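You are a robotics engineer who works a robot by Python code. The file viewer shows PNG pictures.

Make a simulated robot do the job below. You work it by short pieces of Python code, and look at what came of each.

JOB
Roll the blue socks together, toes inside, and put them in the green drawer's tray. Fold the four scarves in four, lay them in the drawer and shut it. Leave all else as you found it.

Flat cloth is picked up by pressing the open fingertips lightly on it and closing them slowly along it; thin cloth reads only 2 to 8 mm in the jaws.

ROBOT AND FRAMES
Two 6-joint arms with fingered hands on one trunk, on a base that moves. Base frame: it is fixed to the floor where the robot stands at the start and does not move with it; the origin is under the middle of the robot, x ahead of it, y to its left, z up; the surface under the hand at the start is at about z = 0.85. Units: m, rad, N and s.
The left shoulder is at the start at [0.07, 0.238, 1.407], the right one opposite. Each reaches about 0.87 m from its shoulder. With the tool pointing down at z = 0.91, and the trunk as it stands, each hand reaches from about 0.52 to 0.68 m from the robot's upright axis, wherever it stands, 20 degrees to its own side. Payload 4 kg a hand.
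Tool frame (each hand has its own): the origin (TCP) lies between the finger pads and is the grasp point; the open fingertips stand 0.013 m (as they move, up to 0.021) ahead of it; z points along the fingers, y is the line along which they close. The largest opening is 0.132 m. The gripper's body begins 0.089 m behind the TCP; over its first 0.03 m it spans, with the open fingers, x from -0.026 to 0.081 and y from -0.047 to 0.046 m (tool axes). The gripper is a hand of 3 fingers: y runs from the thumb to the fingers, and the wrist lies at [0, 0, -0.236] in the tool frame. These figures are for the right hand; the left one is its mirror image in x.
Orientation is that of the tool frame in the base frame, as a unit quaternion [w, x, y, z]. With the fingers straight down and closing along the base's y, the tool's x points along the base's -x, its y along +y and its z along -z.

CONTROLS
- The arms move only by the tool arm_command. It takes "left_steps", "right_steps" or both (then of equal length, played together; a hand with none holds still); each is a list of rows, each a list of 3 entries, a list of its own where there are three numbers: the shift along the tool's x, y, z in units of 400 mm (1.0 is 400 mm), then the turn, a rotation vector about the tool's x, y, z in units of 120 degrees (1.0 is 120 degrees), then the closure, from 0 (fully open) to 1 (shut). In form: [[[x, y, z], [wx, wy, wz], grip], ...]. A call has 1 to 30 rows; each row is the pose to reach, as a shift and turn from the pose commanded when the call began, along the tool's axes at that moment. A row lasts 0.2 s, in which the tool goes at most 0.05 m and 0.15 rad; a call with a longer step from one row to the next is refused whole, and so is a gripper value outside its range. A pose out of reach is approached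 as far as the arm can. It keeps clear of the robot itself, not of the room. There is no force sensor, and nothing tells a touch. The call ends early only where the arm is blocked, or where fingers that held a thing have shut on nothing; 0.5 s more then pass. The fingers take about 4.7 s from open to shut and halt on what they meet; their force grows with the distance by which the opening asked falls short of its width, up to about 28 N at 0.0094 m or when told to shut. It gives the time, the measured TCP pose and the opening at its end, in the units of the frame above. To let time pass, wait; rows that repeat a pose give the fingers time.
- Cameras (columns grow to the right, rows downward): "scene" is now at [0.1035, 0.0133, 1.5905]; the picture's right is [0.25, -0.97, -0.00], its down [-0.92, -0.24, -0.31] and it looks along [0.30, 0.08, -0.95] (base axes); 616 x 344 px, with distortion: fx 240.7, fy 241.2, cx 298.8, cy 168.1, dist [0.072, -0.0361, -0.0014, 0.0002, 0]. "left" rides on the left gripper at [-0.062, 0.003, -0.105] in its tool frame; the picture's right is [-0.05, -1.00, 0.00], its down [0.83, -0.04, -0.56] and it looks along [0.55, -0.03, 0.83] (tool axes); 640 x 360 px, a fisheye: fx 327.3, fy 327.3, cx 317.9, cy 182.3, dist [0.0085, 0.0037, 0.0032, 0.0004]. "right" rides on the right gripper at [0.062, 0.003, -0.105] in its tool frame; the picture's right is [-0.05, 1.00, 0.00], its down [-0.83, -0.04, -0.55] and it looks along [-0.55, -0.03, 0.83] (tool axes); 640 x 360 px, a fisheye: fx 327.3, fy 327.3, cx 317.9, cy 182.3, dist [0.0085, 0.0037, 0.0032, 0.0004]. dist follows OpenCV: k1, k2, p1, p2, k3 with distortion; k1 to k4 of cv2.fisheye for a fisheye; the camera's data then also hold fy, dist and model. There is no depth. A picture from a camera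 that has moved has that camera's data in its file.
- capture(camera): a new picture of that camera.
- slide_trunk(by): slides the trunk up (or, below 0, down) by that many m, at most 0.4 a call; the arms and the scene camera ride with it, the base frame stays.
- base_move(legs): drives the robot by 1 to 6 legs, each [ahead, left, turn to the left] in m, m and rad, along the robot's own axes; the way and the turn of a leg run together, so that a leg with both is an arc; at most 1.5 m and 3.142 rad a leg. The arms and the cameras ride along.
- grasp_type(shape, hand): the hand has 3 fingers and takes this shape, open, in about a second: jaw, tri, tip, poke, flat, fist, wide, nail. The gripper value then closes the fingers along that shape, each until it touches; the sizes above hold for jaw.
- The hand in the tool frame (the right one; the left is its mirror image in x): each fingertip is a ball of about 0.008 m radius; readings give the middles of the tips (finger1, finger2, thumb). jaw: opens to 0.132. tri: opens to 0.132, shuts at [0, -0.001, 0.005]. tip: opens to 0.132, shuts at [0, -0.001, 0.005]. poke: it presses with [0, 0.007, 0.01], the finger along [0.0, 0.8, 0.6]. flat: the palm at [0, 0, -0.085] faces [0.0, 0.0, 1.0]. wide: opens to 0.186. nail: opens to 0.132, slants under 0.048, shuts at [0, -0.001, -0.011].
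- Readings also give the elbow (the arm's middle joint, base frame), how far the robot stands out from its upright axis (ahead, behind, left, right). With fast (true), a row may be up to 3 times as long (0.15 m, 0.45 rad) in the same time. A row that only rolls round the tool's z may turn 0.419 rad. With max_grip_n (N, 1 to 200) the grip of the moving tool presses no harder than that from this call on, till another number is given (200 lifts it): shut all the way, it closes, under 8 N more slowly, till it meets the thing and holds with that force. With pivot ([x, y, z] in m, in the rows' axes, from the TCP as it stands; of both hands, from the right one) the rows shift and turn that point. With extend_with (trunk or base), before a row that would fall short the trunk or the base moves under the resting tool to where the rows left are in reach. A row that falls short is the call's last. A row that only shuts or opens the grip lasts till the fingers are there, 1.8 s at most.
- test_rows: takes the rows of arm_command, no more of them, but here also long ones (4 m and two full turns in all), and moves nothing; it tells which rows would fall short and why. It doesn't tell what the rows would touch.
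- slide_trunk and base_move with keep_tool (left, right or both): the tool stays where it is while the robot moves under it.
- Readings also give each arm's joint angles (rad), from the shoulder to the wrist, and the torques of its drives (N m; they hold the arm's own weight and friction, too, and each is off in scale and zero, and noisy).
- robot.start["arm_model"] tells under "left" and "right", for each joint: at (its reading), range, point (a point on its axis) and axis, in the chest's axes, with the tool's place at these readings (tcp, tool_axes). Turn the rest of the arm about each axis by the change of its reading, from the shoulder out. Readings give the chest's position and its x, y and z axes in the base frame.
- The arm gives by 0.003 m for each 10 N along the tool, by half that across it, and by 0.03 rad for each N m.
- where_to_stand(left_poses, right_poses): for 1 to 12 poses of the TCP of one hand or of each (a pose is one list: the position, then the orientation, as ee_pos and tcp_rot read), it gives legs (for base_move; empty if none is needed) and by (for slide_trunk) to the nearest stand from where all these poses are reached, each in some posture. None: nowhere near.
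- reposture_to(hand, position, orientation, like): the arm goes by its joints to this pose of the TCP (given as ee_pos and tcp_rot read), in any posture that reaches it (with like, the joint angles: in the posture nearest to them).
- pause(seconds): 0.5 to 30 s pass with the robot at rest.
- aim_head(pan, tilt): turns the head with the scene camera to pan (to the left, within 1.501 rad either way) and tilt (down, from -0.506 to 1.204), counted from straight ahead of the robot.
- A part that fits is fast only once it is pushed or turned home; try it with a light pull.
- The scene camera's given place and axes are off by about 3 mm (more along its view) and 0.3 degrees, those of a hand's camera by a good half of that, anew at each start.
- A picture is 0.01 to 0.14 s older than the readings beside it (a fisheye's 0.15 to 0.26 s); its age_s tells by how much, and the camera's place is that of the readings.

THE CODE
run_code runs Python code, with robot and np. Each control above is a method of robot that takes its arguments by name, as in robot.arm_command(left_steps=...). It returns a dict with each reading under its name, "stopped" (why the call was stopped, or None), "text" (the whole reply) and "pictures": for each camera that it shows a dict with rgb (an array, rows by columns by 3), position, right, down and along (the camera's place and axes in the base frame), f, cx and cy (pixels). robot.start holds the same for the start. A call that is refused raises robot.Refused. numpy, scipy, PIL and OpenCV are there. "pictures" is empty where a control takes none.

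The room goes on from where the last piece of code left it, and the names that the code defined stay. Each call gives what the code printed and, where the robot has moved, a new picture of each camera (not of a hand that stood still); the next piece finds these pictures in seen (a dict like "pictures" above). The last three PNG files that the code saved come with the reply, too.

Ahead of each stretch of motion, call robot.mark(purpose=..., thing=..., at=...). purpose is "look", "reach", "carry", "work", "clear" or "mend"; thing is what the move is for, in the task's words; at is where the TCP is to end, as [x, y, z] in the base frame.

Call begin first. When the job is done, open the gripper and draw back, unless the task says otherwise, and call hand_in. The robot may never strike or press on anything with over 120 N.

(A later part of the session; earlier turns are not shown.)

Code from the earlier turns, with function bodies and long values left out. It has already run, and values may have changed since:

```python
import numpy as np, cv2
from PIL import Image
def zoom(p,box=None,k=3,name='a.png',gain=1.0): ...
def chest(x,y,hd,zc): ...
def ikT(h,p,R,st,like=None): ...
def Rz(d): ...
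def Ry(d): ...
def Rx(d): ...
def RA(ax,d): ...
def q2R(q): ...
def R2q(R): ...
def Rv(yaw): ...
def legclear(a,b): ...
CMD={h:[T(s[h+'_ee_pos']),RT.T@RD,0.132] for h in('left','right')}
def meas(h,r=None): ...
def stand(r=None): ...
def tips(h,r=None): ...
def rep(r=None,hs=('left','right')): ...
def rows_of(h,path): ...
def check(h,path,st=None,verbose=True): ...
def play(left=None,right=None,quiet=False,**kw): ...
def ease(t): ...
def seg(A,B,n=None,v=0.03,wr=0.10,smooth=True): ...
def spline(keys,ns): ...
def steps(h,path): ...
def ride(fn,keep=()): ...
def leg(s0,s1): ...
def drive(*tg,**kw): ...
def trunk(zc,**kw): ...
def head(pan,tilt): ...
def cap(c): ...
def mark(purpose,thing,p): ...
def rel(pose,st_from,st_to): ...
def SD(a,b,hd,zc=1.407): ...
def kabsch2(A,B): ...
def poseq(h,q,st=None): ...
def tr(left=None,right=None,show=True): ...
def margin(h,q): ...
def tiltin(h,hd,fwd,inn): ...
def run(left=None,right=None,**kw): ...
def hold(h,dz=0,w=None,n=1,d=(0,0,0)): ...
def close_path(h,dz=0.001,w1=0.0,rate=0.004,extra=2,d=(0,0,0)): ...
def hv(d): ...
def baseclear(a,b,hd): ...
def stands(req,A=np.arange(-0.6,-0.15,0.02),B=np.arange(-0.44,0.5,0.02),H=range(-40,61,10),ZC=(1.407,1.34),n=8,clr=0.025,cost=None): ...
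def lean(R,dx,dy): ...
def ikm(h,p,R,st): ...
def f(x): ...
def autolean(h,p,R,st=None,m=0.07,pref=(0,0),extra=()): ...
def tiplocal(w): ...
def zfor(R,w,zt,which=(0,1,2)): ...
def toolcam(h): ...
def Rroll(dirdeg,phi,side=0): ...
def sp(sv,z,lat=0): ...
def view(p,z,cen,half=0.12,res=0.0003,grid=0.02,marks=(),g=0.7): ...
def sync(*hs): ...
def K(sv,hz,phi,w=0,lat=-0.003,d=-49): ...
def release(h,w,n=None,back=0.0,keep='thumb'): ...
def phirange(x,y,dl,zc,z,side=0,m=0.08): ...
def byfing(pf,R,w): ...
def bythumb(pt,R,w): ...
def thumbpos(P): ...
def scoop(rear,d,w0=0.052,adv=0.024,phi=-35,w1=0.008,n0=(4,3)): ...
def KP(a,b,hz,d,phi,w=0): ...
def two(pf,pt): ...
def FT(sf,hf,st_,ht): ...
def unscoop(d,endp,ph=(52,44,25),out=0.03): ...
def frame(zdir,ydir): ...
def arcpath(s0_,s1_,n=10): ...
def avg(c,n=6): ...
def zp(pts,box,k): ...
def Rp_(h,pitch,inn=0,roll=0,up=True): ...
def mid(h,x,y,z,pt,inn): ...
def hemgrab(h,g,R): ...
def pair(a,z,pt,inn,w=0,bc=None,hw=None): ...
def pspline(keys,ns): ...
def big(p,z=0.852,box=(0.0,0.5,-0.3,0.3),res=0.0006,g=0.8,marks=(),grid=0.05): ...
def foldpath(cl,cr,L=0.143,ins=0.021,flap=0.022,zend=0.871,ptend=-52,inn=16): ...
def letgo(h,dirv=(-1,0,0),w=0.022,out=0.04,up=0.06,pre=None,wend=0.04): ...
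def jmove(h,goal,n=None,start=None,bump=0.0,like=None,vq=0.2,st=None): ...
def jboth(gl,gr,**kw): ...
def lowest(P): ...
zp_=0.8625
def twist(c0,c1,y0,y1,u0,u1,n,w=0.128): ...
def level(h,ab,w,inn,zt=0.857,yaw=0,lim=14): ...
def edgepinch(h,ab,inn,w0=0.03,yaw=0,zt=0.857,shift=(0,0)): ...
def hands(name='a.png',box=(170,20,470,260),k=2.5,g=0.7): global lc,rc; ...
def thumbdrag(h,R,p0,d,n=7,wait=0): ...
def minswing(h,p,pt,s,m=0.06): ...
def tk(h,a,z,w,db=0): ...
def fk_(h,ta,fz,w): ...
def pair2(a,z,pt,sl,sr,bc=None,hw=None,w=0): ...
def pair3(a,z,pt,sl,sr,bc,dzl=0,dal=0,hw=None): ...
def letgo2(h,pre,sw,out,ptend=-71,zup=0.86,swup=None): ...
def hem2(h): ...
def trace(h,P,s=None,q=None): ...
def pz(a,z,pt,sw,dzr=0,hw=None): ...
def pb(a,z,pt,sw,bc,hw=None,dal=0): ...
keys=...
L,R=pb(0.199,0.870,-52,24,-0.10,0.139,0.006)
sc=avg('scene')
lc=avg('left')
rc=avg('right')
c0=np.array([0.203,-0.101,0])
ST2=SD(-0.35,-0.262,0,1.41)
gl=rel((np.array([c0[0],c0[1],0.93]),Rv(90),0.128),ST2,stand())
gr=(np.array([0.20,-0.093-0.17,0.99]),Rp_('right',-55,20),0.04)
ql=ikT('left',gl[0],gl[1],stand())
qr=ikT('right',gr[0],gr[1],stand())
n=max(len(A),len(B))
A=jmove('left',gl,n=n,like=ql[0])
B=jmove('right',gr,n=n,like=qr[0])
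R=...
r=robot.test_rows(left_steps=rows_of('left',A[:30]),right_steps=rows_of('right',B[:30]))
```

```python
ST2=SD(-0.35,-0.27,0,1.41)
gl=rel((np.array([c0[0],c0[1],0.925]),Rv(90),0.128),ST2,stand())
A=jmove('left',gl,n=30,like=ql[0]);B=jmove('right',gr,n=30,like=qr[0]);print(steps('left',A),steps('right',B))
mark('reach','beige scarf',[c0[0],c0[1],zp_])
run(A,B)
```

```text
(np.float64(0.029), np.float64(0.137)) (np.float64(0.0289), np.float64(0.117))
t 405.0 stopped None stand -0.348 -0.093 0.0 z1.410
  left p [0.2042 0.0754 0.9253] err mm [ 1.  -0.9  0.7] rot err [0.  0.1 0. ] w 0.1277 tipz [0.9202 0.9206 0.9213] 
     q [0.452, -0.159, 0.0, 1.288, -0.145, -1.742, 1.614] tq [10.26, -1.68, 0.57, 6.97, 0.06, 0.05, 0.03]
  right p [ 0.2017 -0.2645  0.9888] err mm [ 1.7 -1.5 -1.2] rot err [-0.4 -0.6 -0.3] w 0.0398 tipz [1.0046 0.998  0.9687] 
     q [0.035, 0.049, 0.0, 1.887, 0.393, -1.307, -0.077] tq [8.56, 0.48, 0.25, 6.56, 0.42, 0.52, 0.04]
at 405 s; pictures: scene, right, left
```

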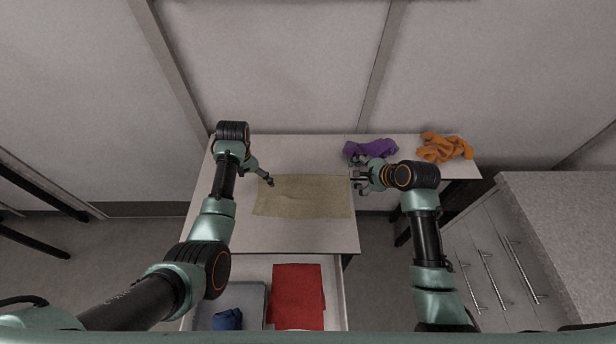

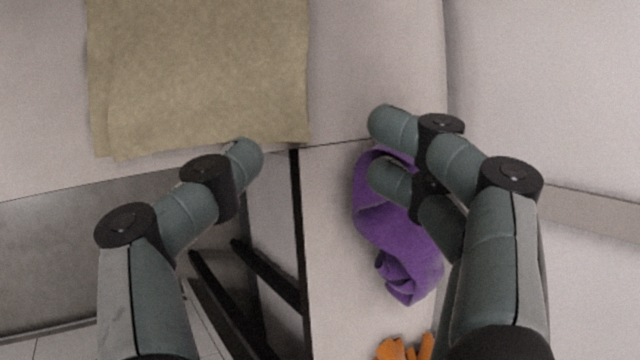

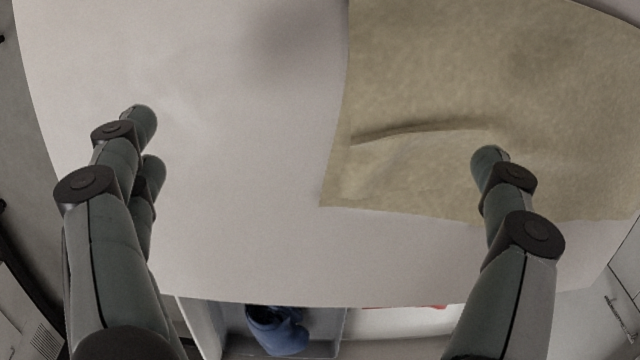

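```python
sc=avg('scene');lc=avg('left');rc=avg('right')
zoom(lc,(300,0,600,240),4,'a.png',1.5)
Image.fromarray(np.hstack([view(lc,0.854,(0.20,0.0),half=0.12,res=0.0003,grid=0.02),view(rc,0.854,(0.20,-0.2),half=0.12,res=0.0003,grid=0.02)])).save('b.png')
Image.fromarray(big(sc,0.854,(0.05,0.45,-0.3,0.15),res=0.0005,grid=0.02)).save('c.png')
```

```text
at 405 s; pictures: a.png, b.png, c.png
```

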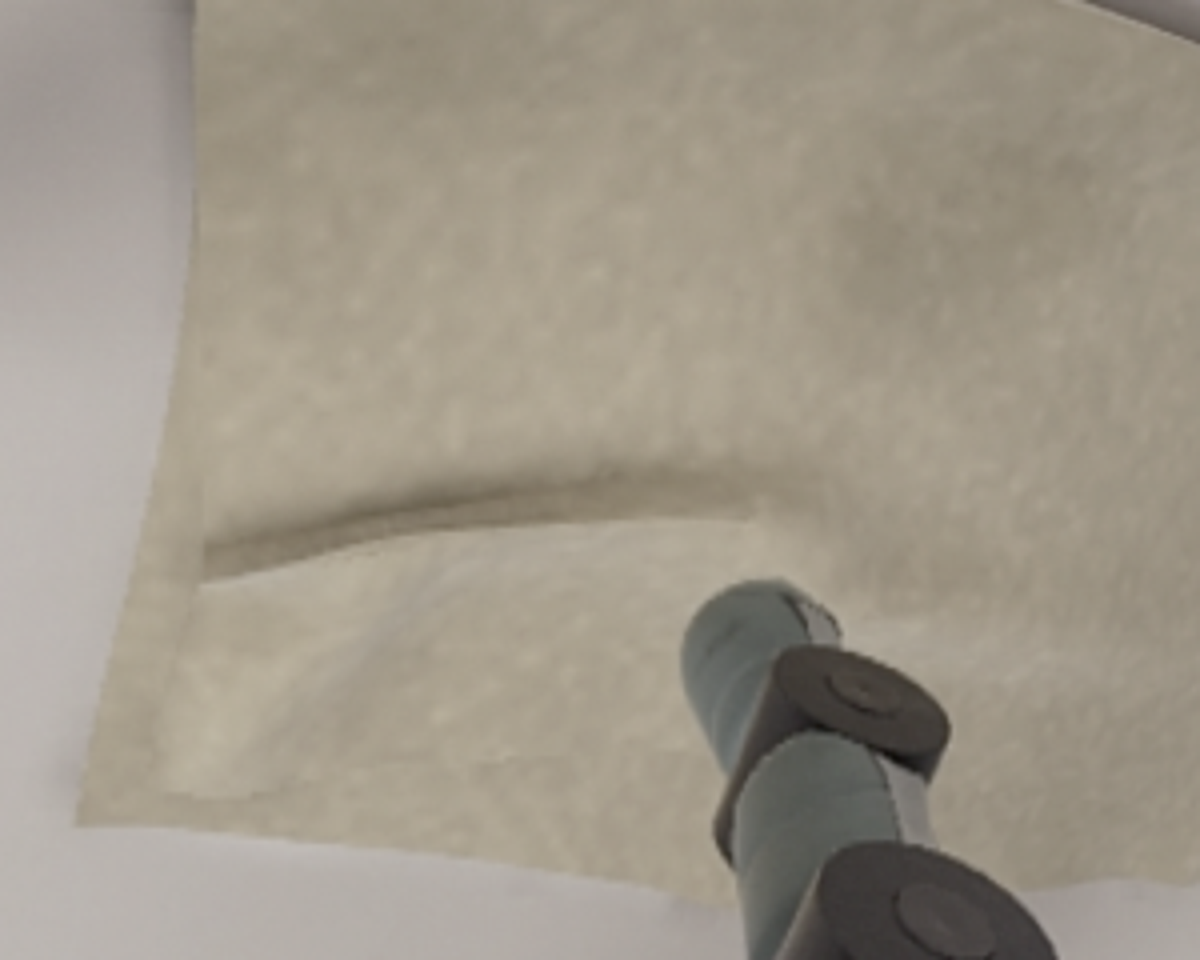

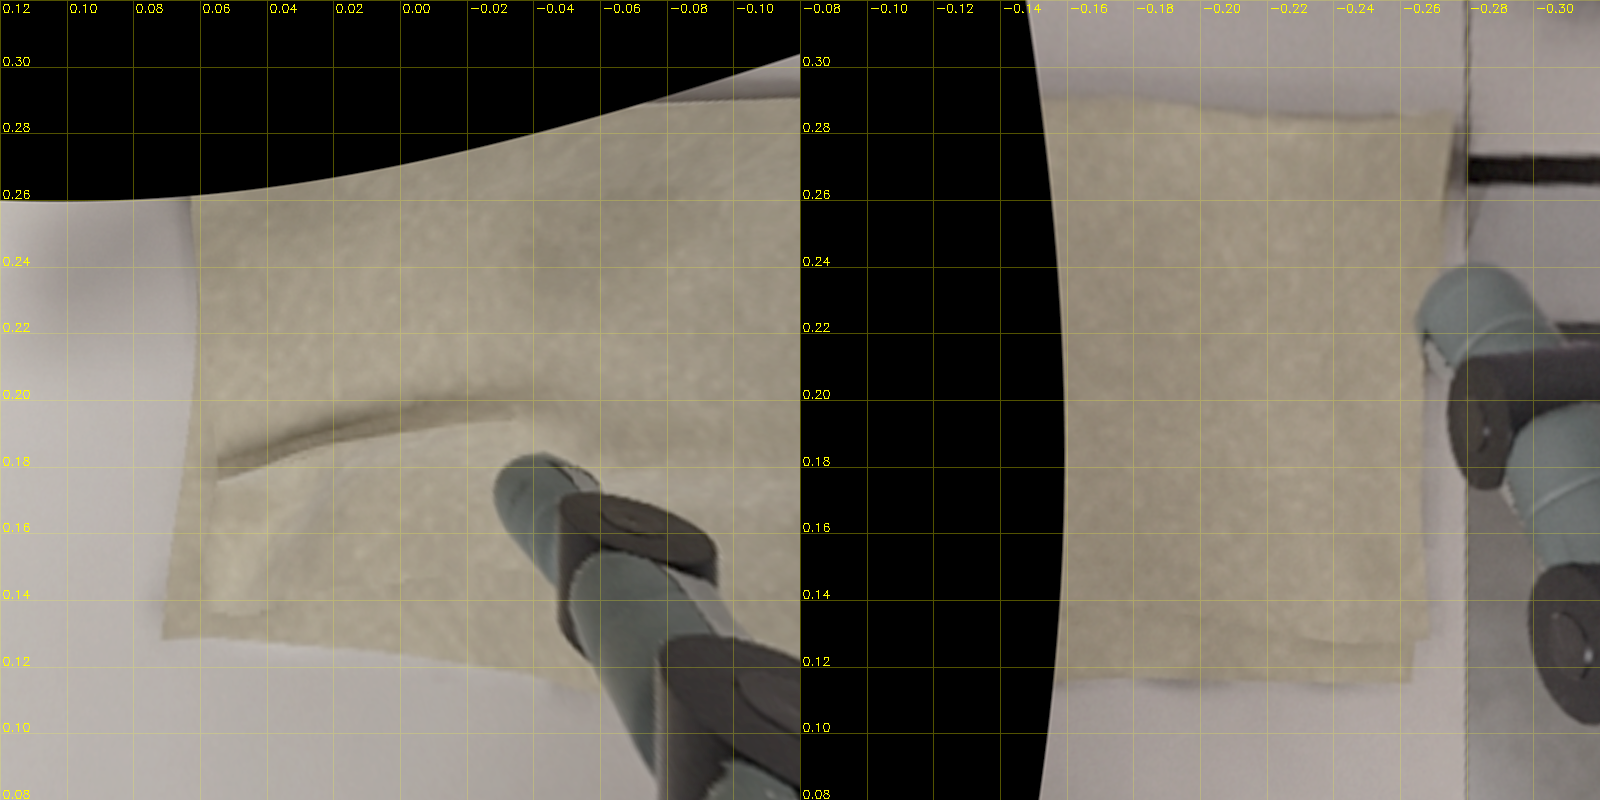

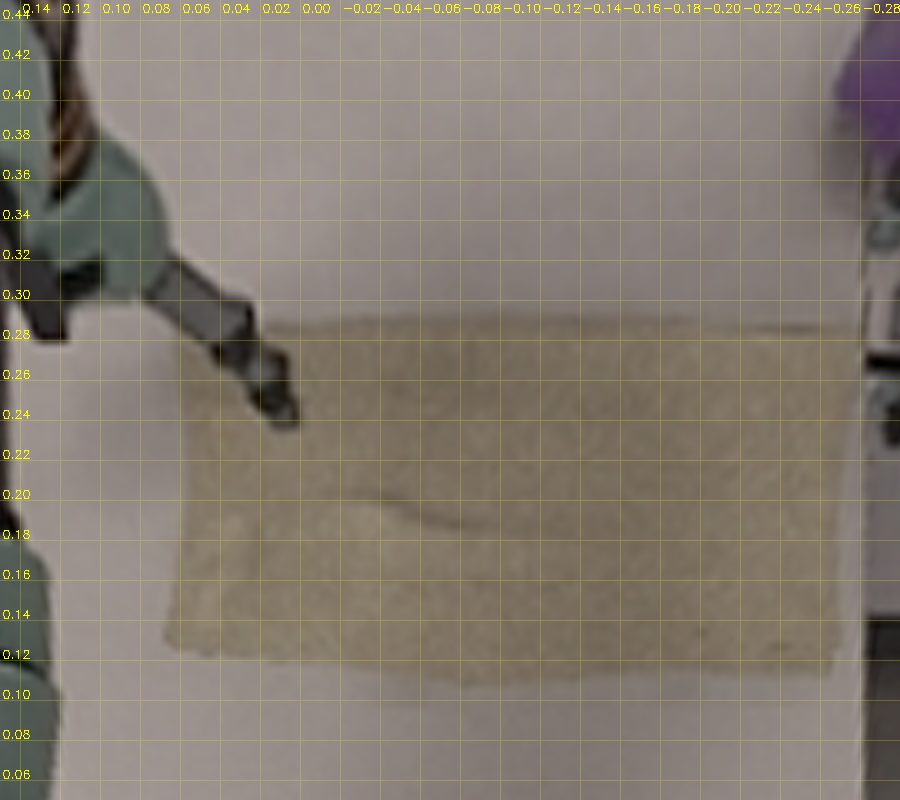

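```python
drive((-0.35,-0.27,0))
c0=np.array([0.205,-0.101,0]);c1=np.array([0.158,-0.094,0])
P=spline([CMD['left'],(np.array([c0[0],c0[1],0.875]),Rv(90),0.128),(np.array([c0[0],c0[1],zp_]),Rv(90),0.128)],[3,3])
run(left=P)
mark('work','beige scarf',[c1[0],c1[1],zp_])
P=twist(c0,c1,90,0,0,0.8,13);trace('left',P)
run(left=P)
sc=avg('scene');lc=avg('left')
Image.fromarray(big(sc,0.854,(-0.06,0.42,-0.3,0.15),res=0.0005,grid=0.02)).save('c.png')
```

```text
t 407.1 stopped None stand -0.350 -0.270 -0.1 z1.410
  left p [ 0.2024 -0.1026  0.9253] err mm [ 1.  -0.9  0.7] rot err [0.  0.1 0. ] w 0.1277 tipz [0.9203 0.9208 0.9212] 
     q [0.452, -0.161, 0.0, 1.286, -0.147, -1.742, 1.616] tq [9.42, -2.06, 0.53, 7.6, -0.05, 0.05, 0.0]
  right p [ 0.1989 -0.4427  0.9891] err mm [ 1.7 -1.5 -1.2] rot err [-0.4 -0.6 -0.3] w 0.0398 tipz [1.0048 0.9983 0.9691] 
     q [0.035, 0.051, 0.0, 1.888, 0.394, -1.309, -0.075] tq [7.67, 0.12, 0.26, 6.98, 0.34, 0.52, 0.0]
t 408.7 stopped None stand -0.351 -0.270 -0.1 z1.410
  left p [ 0.2061 -0.1016  0.8638] err mm [ 1.1 -0.6  1.3] rot err [0.1 0.1 0.1] w 0.1277 tipz [0.8588 0.8593 0.8597] 
     q [0.473, -0.14, 0.0, 1.063, -0.126, -1.539, 1.639] tq [9.29, -1.52, 0.48, 6.85, 0.14, 0.22, -0.02]
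left 0.14/1 0.13/1 0.12/1 0.12/1 0.11/1 0.10/1 0.10/1 0.09/1 0.08/1 0.07/1 0.07/1 0.06/1 0.05/1
t 411.6 stopped None stand -0.351 -0.270 -0.1 z1.410
  left p [ 0.1686 -0.0963  0.8636] err mm [ 1.2 -0.9  1.1] rot err [0.  0.  0.1] w 0.1271 tipz [0.8585 0.8589 0.8596] 
     q [0.33, -0.145, 0.0, 1.274, -0.136, -1.604, 0.36] tq [8.08, -1.41, 0.46, 5.87, 0.14, -0.04, -0.07]
at 412 s; pictures: scene, right, left, c.png
```

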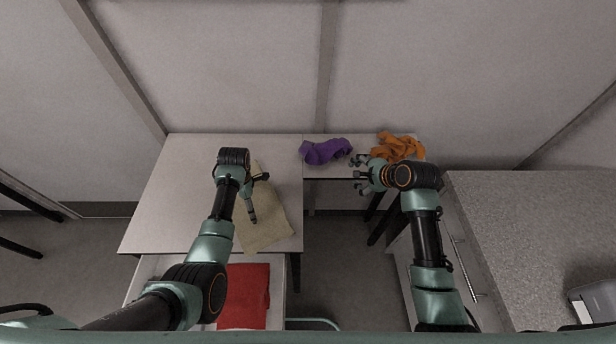

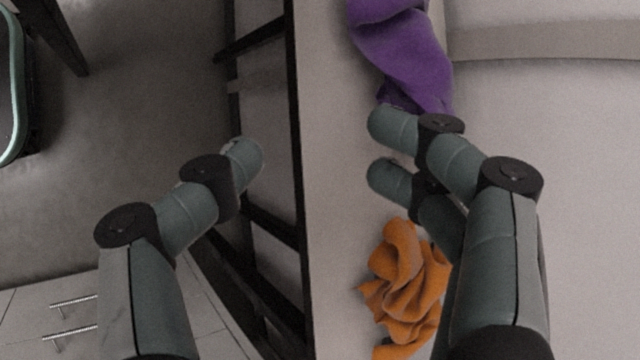

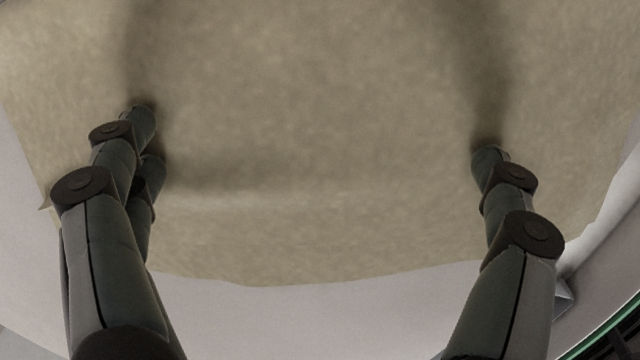

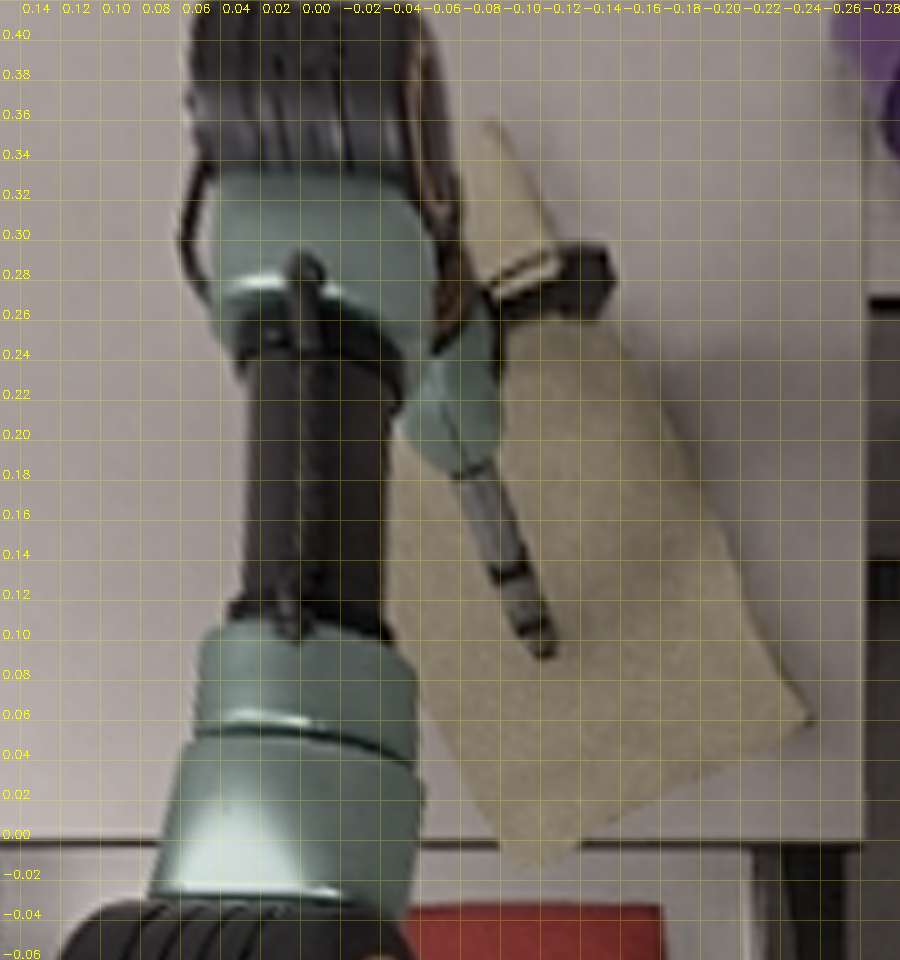

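```python
cA=CMD['left'][0].copy();c1=np.array([0.159,-0.085,0])
P=twist(cA,c1,18,-9,0,1,6);trace('left',P)
run(left=P)
sc=avg('scene');lc=avg('left')
Image.fromarray(big(sc,0.854,(-0.06,0.42,-0.3,0.15),res=0.0005,grid=0.02)).save('c.png')
Image.fromarray(view(lc,0.854,(0.10,-0.08),half=0.14,res=0.0004,grid=0.02)).save('b.png')
```

```text
left 0.06/1 0.07/1 0.07/1 0.08/1 0.09/1 0.09/1
t 413.1 stopped None stand -0.351 -0.270 -0.1 z1.410
  left p [ 0.1596 -0.0852  0.8637] err mm [ 0.6 -0.2  1.2] rot err [0.1 0.1 0.2] w 0.1268 tipz [0.8585 0.8589 0.8598] 
     q [0.298, -0.126, 0.0, 1.323, -0.122, -1.621, -0.122] tq [7.74, -1.44, 0.38, 6.04, -0.01, -0.01, -0.08]
at 413 s; pictures: scene, left, c.png, b.png
```

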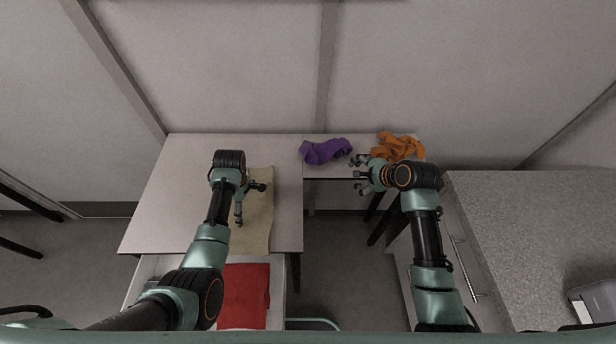

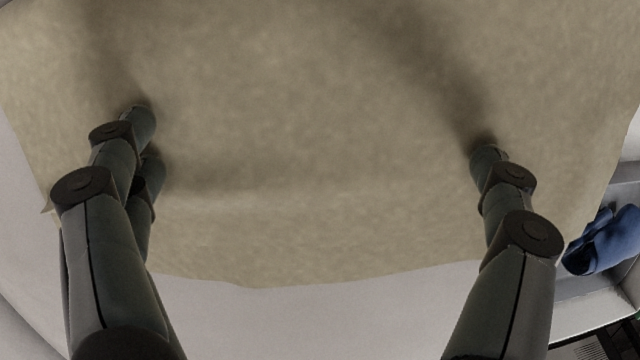

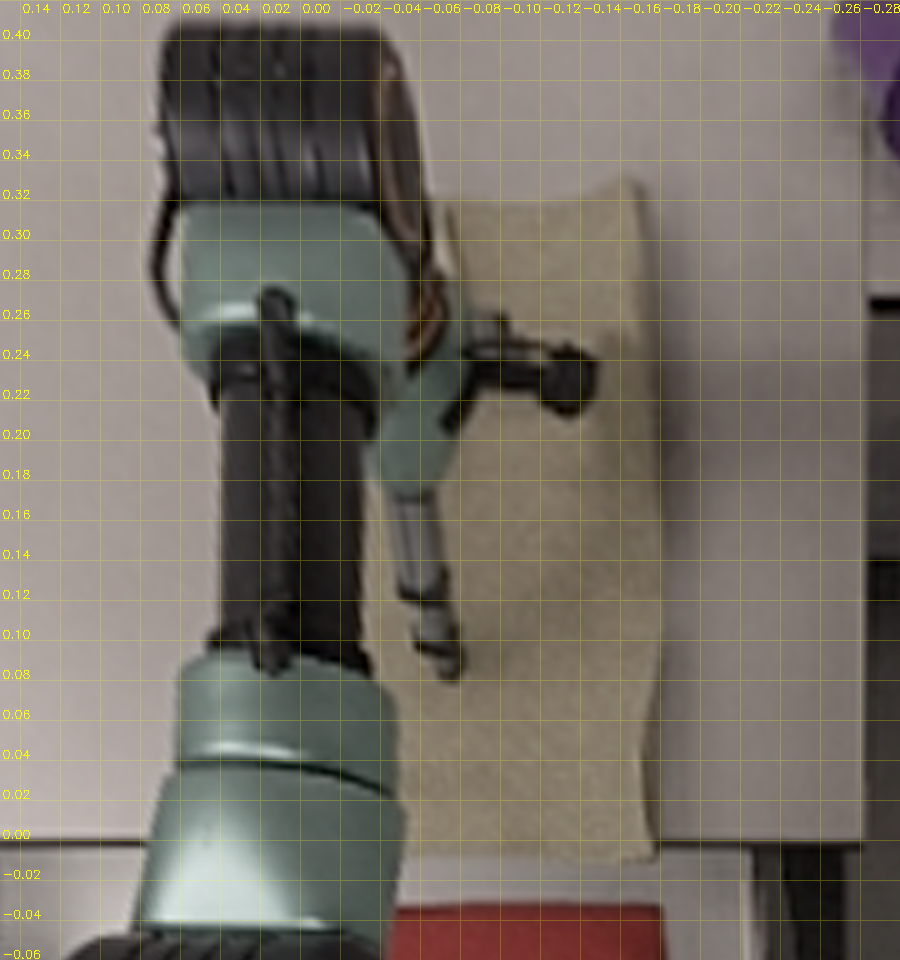

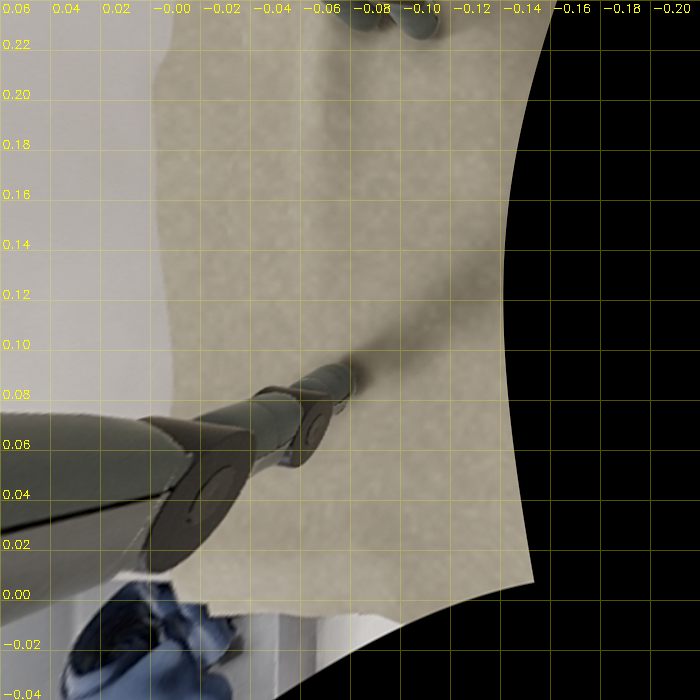

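```python
hw=0.066
for a0,zc in ((-0.69,1.41),(-0.70,1.41),(-0.715,1.38),(-0.74,1.35)):
    s=SD(a0,-0.09,0,zc);print('grasp',a0,zc,[[ (sw,round(float(ikT('left',np.array([a,-0.09+hw,z]),Rp_('left',-42,sw),s)[1]),2)) for sw in (18,22)] for a,z in ((0.008,0.843),(-0.005,0.86))],[minswing('left',(a,-0.09+hw,z),pt,s) for a,z,pt in ((-0.005,0.92,-44),(-0.01,1.0,-48),(-0.03,1.09,-55),(-0.05,1.13,-60))])
for a0,zc in ((-0.80,1.41),(-0.80,1.38),(-0.80,1.35),(-0.815,1.34),(-0.83,1.33)):
    s=SD(a0,-0.083,0,zc);print(a0,zc,[(minswing('left',(a,-0.095+hw,z),pt,s),minswing('right',(a,-0.095-hw,z),pt,s)) for a,z,pt in ((-0.265,1.075,-66),(-0.20,1.04,-58),(-0.13,0.97,-52),(-0.06,0.895,-47),(-0.11,0.845,-53),(-0.165,0.765,-62),(-0.2,0.765,-73),(-0.19,0.85,-70))])
```

```text
grasp -0.69 1.41 [[(18, 0.14), (22, 0.17)], [(18, 0.04), (22, 0.11)]] [24, 27, 27, 27]
grasp -0.7 1.41 [[(18, 0.05), (22, -9.0)], [(18, 0.08), (22, 0.15)]] [22, 25, 26, 26]
grasp -0.715 1.38 [[(18, 0.18), (22, 0.18)], [(18, 0.08), (22, 0.15)]] [21, 23, 23, 23]
grasp -0.74 1.35 [[(18, 0.2), (22, 0.13)], [(18, 0.13), (22, 0.2)]] [18, 20, 19, 18]
-0.8 1.41 [(39, 33), (36, 30), (29, 23), (12, 12), (13, 12), (None, None), (None, None), (24, 19)]
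-0.8 1.38 [(40, 33), (37, 31), (29, 24), (13, 12), (18, 14), (15, 12), (17, 13), (26, 21)]
-0.8 1.35 [(40, 34), (37, 31), (30, 25), (16, 12), (21, 16), (21, 16), (22, 17), (28, 23)]
-0.815 1.34 [(39, 32), (35, 29), (28, 22), (13, 12), (18, 14), (18, 14), (19, 14), (26, 20)]
-0.83 1.33 [(37, 30), (33, 27), (25, 20), (12, 12), (15, 12), (15, 12), (16, 12), (23, 18)]
at 413 s; pictures: none, as the robot has not moved
```

```python
mark('clear','beige scarf',[0.2,-0.11,0.99])
P=spline([CMD['left'],(CMD['left'][0]+[0.003,0,0.03],CMD['left'][1],0.128),(np.array([0.21,-0.12,0.995]),Rp_('left',-62,20),0.075)],[2,10]);trace('left',P)
run(left=P,quiet=True)
mark('reach','beige scarf',[0.0,-0.09,0.85])
drive((-0.745,-0.088,0))
trunk(1.34)
sc=avg('scene');lc=avg('left');rc=avg('right')
Image.fromarray(big(sc,0.854,(-0.08,0.36,-0.25,0.07),res=0.0005,grid=0.02)).save('c.png')
Image.fromarray(np.hstack([view(lc,0.853,(0.02,-0.02),half=0.08,res=0.00025,grid=0.02),view(rc,0.853,(0.02,-0.16),half=0.08,res=0.00025,grid=0.02)])).save('b.png')
```

```text
left 0.08/1 0.08/1 0.11/1 0.13/1 0.16/1 0.19/1 0.22/1 0.24/1 0.26/1 0.27/1 0.28/1 0.29/1
t 419.1 stopped None stand -0.742 -0.088 -0.1 z1.410
  left p [-0.1795  0.0617  0.996 ] err mm [ 1.2 -0.1  1.5] rot err [ 0.   0.  -0.1] w 0.0749 tipz [1.0169 1.009  0.9711] 
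     q [0.168, -0.026, 0.0, 1.801, 0.325, -1.485, -0.038] tq [7.48, -0.33, 0.55, 7.21, 0.41, 0.54, -0.02]
  right p [-0.1916 -0.2602  0.989 ] err mm [ 1.6 -0.8 -1.1] rot err [-0.4 -0.6 -0.3] w 0.0398 tipz [1.0047 0.9983 0.9689] 
     q [0.035, 0.051, 0.0, 1.887, 0.393, -1.309, -0.075] tq [8.58, -0.04, 0.25, 6.41, 0.36, 0.56, -0.01]
t 420.6 stopped None stand -0.741 -0.088 -0.1 z1.340
  left p [-0.1798  0.0614  0.9268] err mm [ 1.2 -0.1  1.5] rot err [ 0.   0.  -0.1] w 0.0749 tipz [0.9477 0.9398 0.9019] 
     q [0.166, -0.028, 0.0, 1.805, 0.323, -1.485, -0.038] tq [6.66, -0.66, 0.5, 7.37, 0.42, 0.6, -0.03]
  right p [-0.1916 -0.2605  0.9204] err mm [ 1.6 -0.8 -1.1] rot err [-0.4 -0.6 -0.3] w 0.0398 tipz [0.9361 0.9297 0.9003] 
     q [0.035, 0.052, 0.0, 1.888, 0.394, -1.309, -0.075] tq [7.72, 0.42, 0.29, 6.55, 0.38, 0.62, -0.05]
at 421 s; pictures: scene, right, left, c.png, b.png
```

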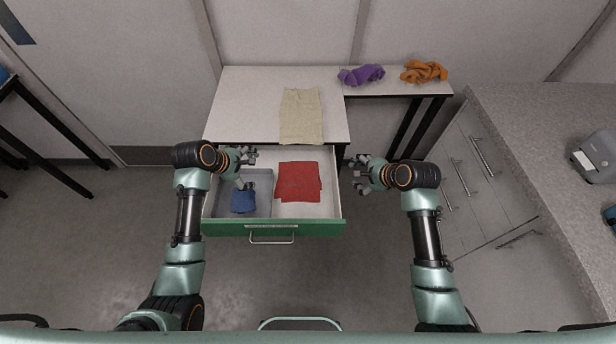

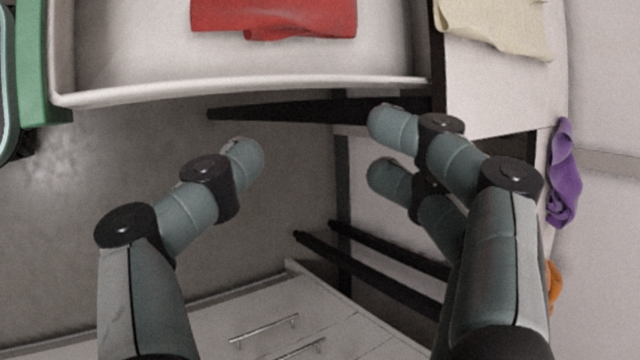

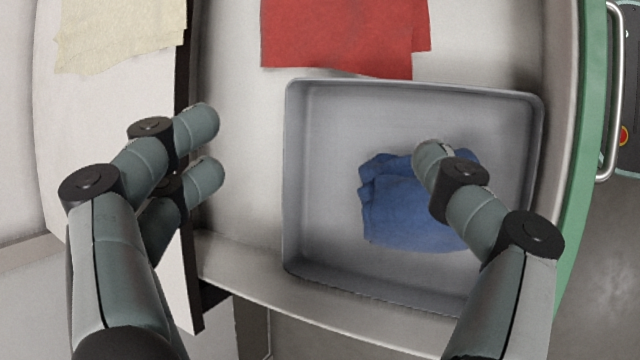

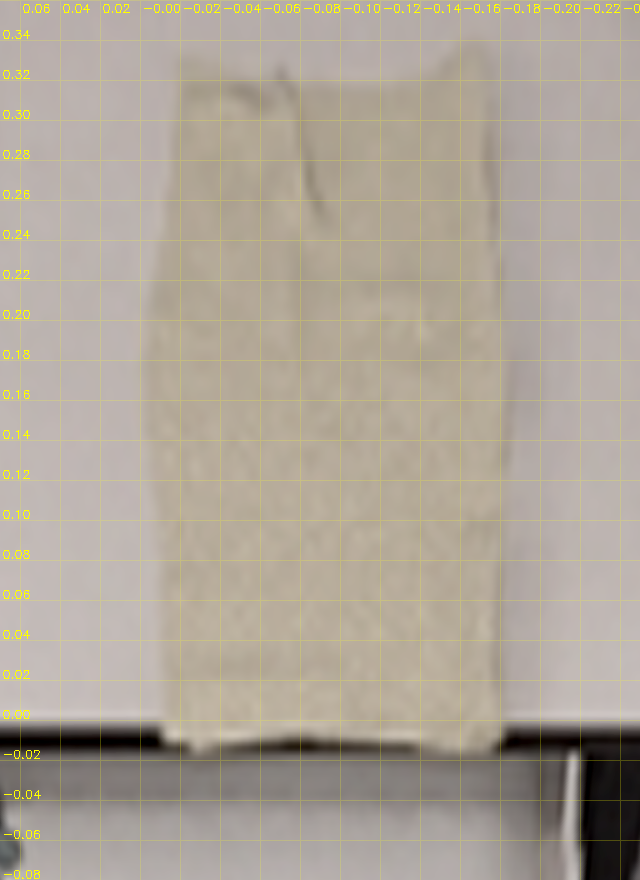

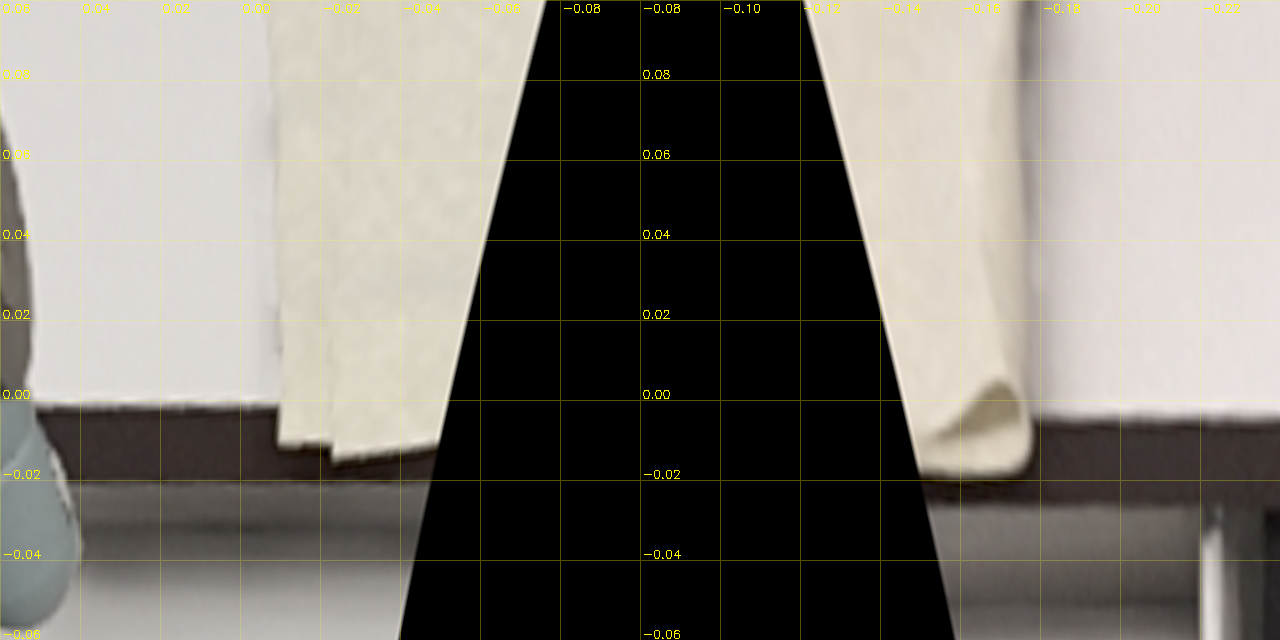

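```python
RG={h:Rp_(h,-42,22) for h in CMD};BG={'left':-0.036,'right':-0.160}
def edgegrab(h,w0=0.036,sg=None):
    sg=1 if h=='left' else -1
    P=spline([CMD[h],tk(h,-0.055,0.845,w0+0.004,sg*0.02),fk_(h,-0.011,0.868,w0),fk_(h,-0.010,0.8565,w0)],[7,3,3])
    P+=[fk_(h,-0.010,0.8565,w) for w in np.linspace(w0,0.014,7)[1:]]
    P+=spline([P[-1],tk(h,-0.008,0.849,0.0)],[4]);return P+[P[-1]]*2
A=edgegrab('left');B=edgegrab('right');trace('left',A);trace('right',B);print(steps('left',A),steps('right',B))
run(A[:19],B[:19])
hands('b.png')
```

```text
left 0.21/1 0.15/1 0.11/1 0.08/1 0.06/1 0.07/1 0.08/1 0.12/1 0.16/1 0.19/1 0.20/1 0.21/1 0.22/1 0.21/1 0.20/1 0.20/1 0.19/1 0.18/1 0.17/1 0.17/1 0.16/1 0.16/1 0.15/1 0.15/1 0.15/1
right 0.34/1 0.27/1 0.21/1 0.17/1 0.15/1 0.14/1 0.16/1 0.19/1 0.23/1 0.25/1 0.26/1 0.27/1 0.28/1 0.27/1 0.26/1 0.25/1 0.25/1 0.24/1 0.23/1 0.23/1 0.22/1 0.22/1 0.21/1 0.21/1 0.21/1
(np.float64(0.0292), np.float64(0.05)) (np.float64(0.0315), np.float64(0.033))
t 424.9 stopped None stand -0.741 -0.088 -0.1 z1.340
  left p [-0.0017 -0.0343  0.8525] err mm [1.  0.2 1. ] rot err [ 0.1 -0.2 -0.1] w 0.0137 tipz [0.8609 0.858  0.8454] 
     q [0.607, -0.168, 0.0, 0.735, 0.428, -0.553, -0.412] tq [10.71, -2.8, 0.48, 7.26, 0.08, 0.45, 0.07]
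  right p [ 0.0003 -0.1634  0.8511] err mm [ 3.  -1.9 -0.4] rot err [-0.7 -0.6 -0.2] w 0.0146 tipz [0.8614 0.8579 0.8379] 
     q [0.602, -0.133, 0.0, 0.745, 0.473, -0.562, -0.45] tq [14.18, -2.37, 0.2, 6.05, 0.28, 0.31, 0.03]
at 425 s; pictures: scene, right, left, b.png
```

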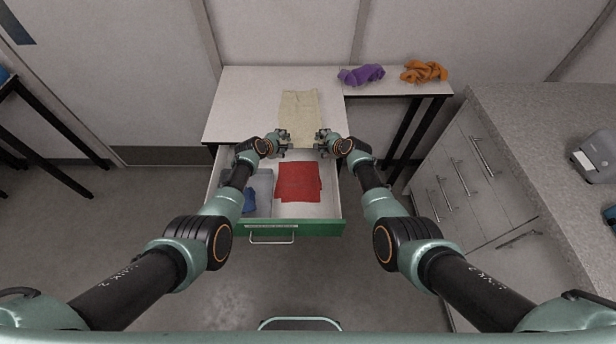

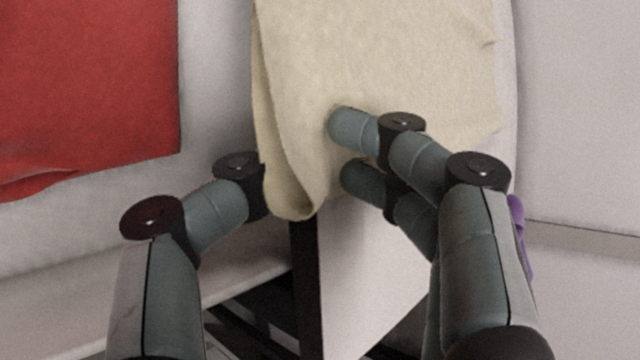

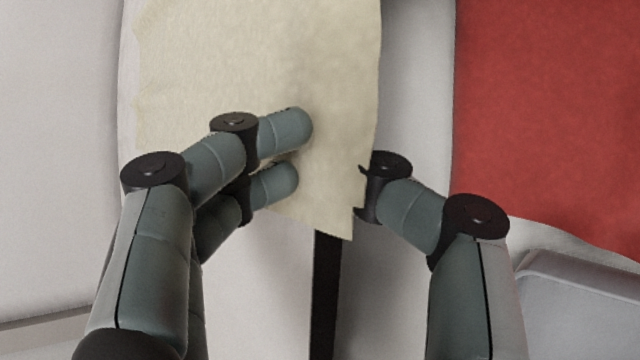

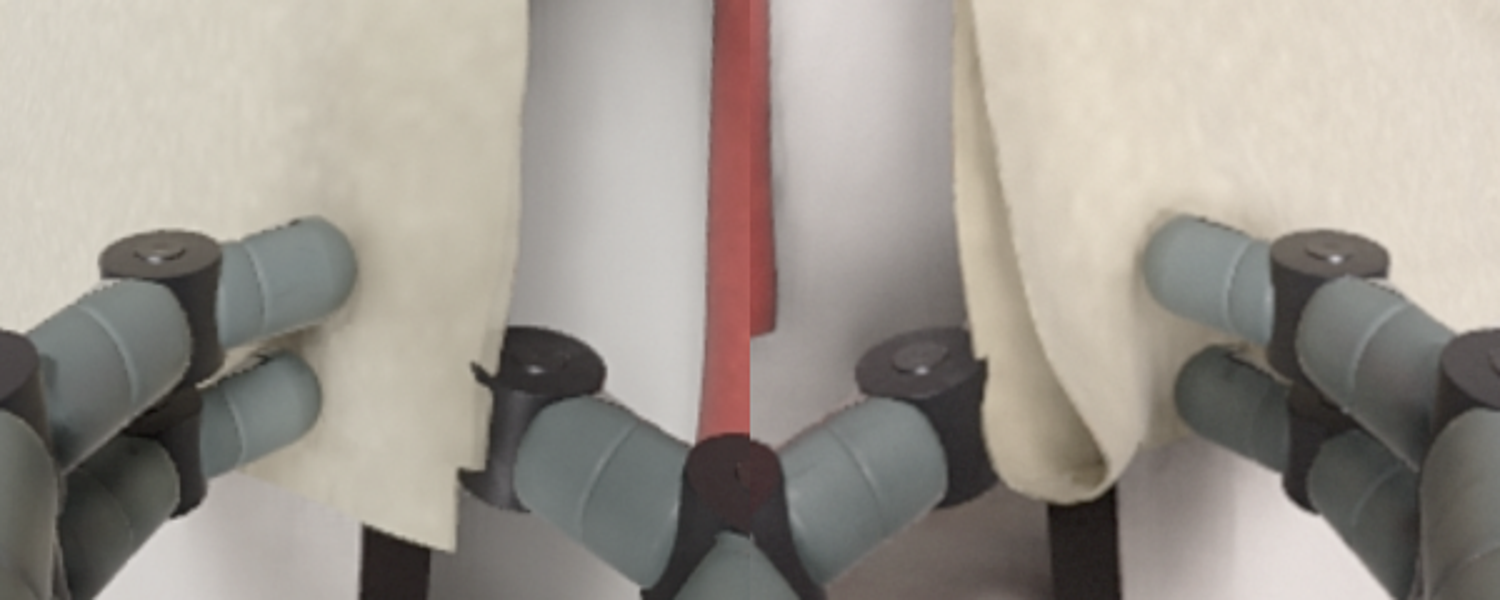

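```python
A=spline([CMD['left'],tk('left',-0.009,0.849,0.0)],[4]);B=spline([CMD['right'],tk('right',-0.012,0.850,0.0,0.001)],[4])
A+=[A[-1]]*2;B+=[B[-1]]*2
run(A,B,quiet=True)
BC=(CMD['left'][0][1]+CMD['right'][0][1])/2;HW=(CMD['left'][0][1]-CMD['right'][0][1])/2;print(BC,HW)
mark('work','beige scarf',[-0.06,BC-HW,1.12])
A,B=pspline([pair2(-0.008,0.90,-44,23,22)],[3])
run(A,B);hands('b.png')
```

```text
-0.0975 0.06299842637366365
t 428.2 stopped None stand -0.740 -0.087 -0.1 z1.340
  left p [-0.0063 -0.0345  0.9008] err mm [1.7 0.  0.8] rot err [0.1 0.2 0.3] w 0.0021 tipz [0.9058 0.9005 0.8952] 
     q [0.559, -0.18, 0.0, 0.99, 0.318, -0.784, -0.272] tq [10.79, -2.51, 0.61, 7.49, 0.09, 0.59, 0.04]
  right p [-0.0064 -0.1617  0.8988] err mm [ 1.6 -1.2 -1.2] rot err [-0.3 -0.6 -0.1] w 0.002 tipz [0.9044 0.8988 0.8938] 
     q [0.541, -0.15, 0.0, 1.016, 0.335, -0.782, -0.286] tq [15.38, -1.62, 0.29, 6.85, 0.29, 0.67, -0.06]
at 428 s; pictures: scene, right, left, b.png
```

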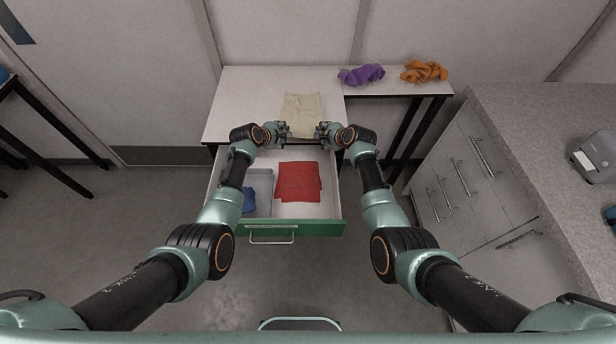

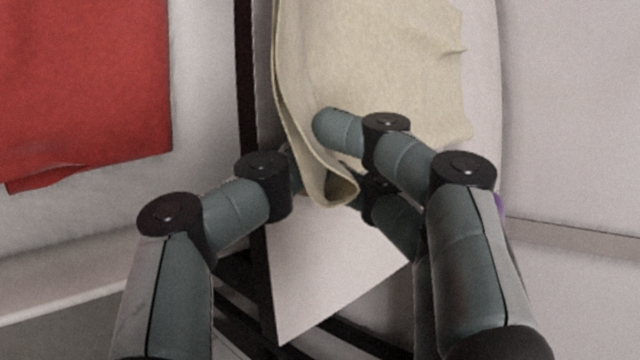

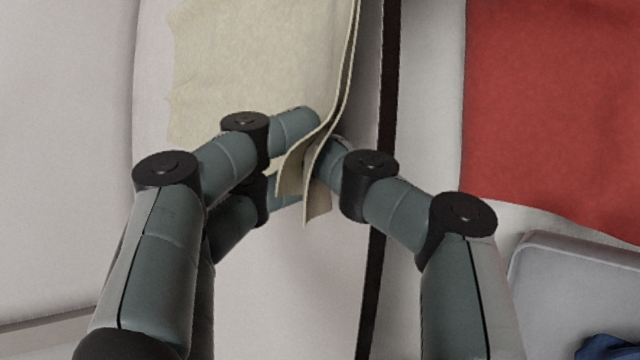

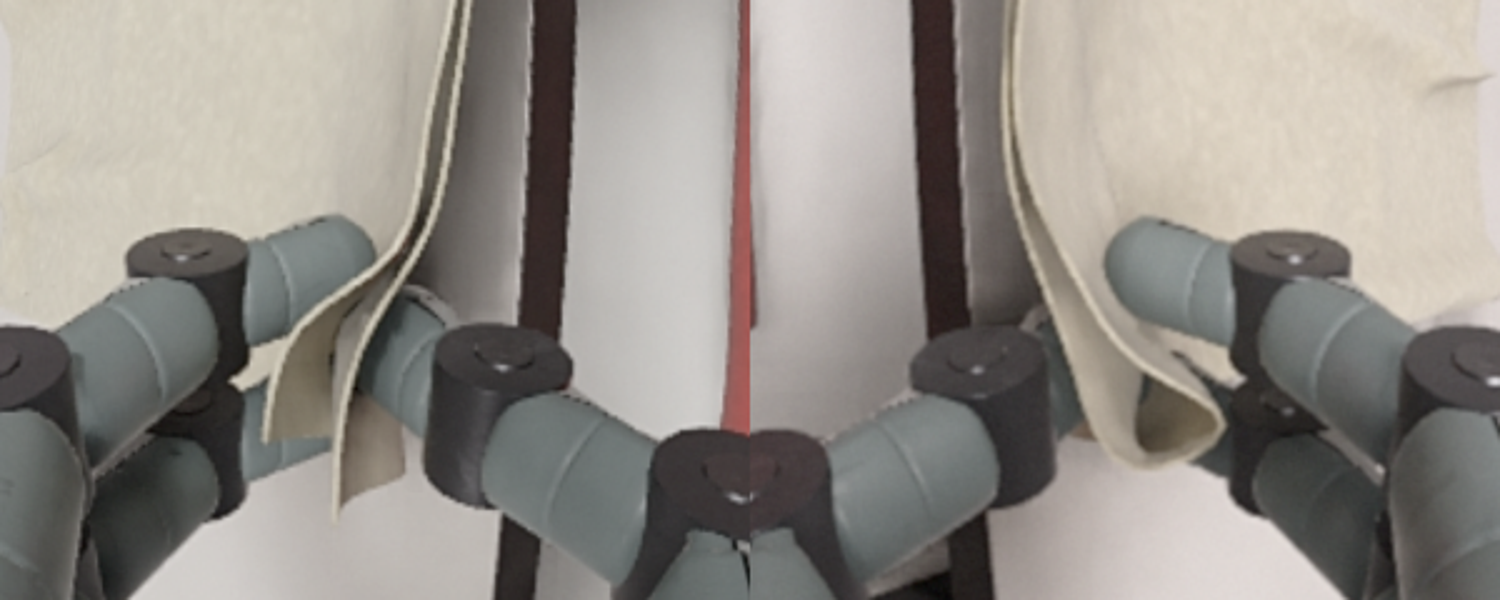

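```python
sync()
BC=(CMD['left'][0][1]+CMD['right'][0][1])/2;HW=0.063
A,B=pspline([pair2(-0.012,1.0,-48,27,23),pair2(-0.035,1.085,-55,28,23),pair2(-0.075,1.115,-61,31,26)],[4,4,4])
trace('left',A);trace('right',B)
run(A,B,quiet=True)
drive((-0.815,-0.085,0))
sc=avg('scene');zoom(sc,(220,70,400,270),5,'b.png',1.2)
lc=avg('left');rc=avg('right')
```

```text
left 0.12/1 0.13/1 0.14/1 0.15/1 0.16/1 0.17/1 0.18/1 0.18/1 0.19/1 0.20/1 0.20/1 0.20/1
right 0.16/1 0.15/1 0.15/1 0.16/1 0.17/1 0.17/1 0.17/1 0.18/1 0.19/1 0.20/1 0.21/1 0.21/1
t 433.1 stopped None stand -0.816 -0.085 0.0 z1.340
  left p [-0.1514 -0.0311  1.1148] err mm [-1.5  0.5  0.2] rot err [ 0.2 -0.3 -0.3] w 0.002 tipz [1.1199 1.1102 1.1103] 
     q [0.709, -0.173, 0.0, 1.534, 0.374, -1.707, 0.084] tq [12.09, -1.06, 0.53, 6.64, 0.3, 0.66, -0.03]
  right p [-0.1494 -0.1577  1.1154] err mm [-0.1 -0.4 -0.2] rot err [-0.3  0.  -0.3] w 0.0007 tipz [1.1195 1.1112 1.1112] 
     q [0.717, -0.176, 0.0, 1.552, 0.279, -1.742, 0.089] tq [16.15, -1.36, 0.22, 5.67, 0.24, 0.56, -0.04]
at 436 s; pictures: scene, right, left, b.png
```

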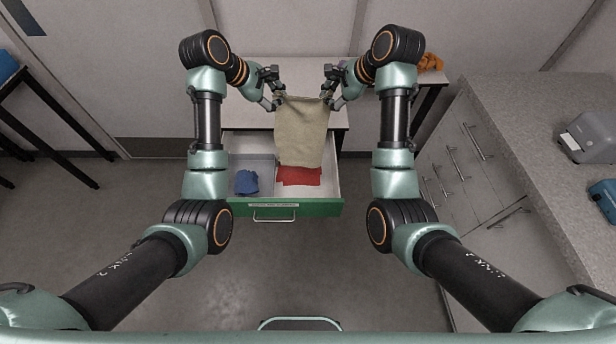

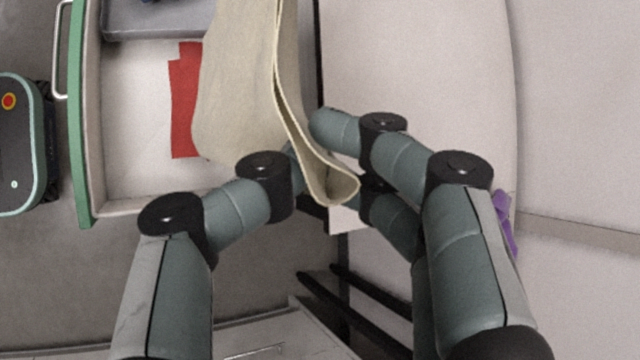

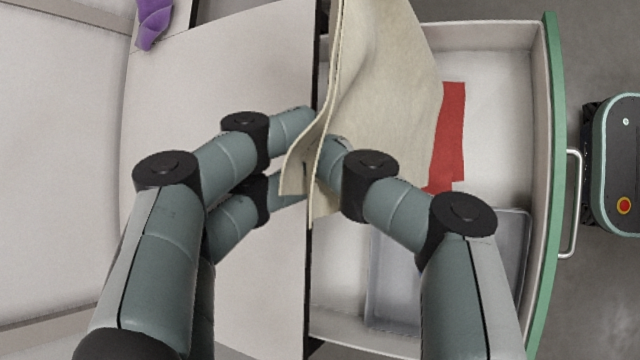

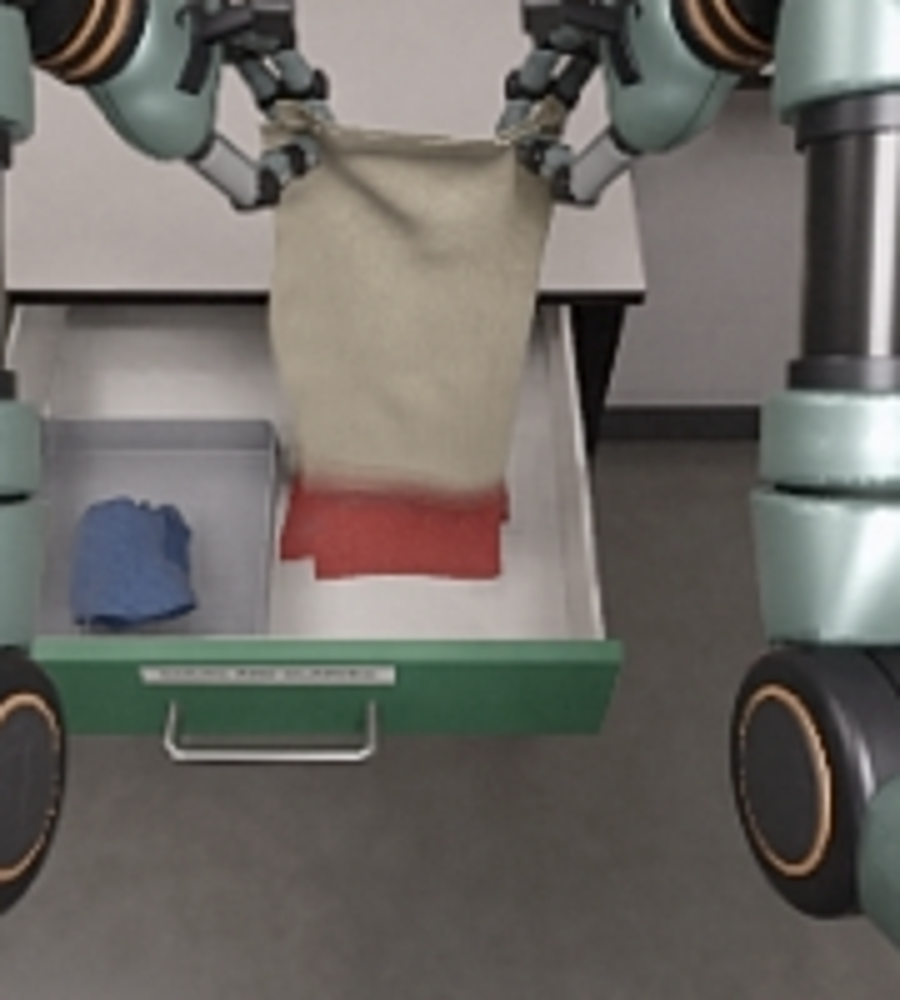

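```python
sc=avg('scene',3);lc=avg('left',3);rc=avg('right',3)
zoom(sc,(260,140,340,190),12,'a.png',1.2);zoom(rc,(160,20,280,190),6,'b.png',1.2)
```

```text
at 436 s; pictures: a.png, b.png
```

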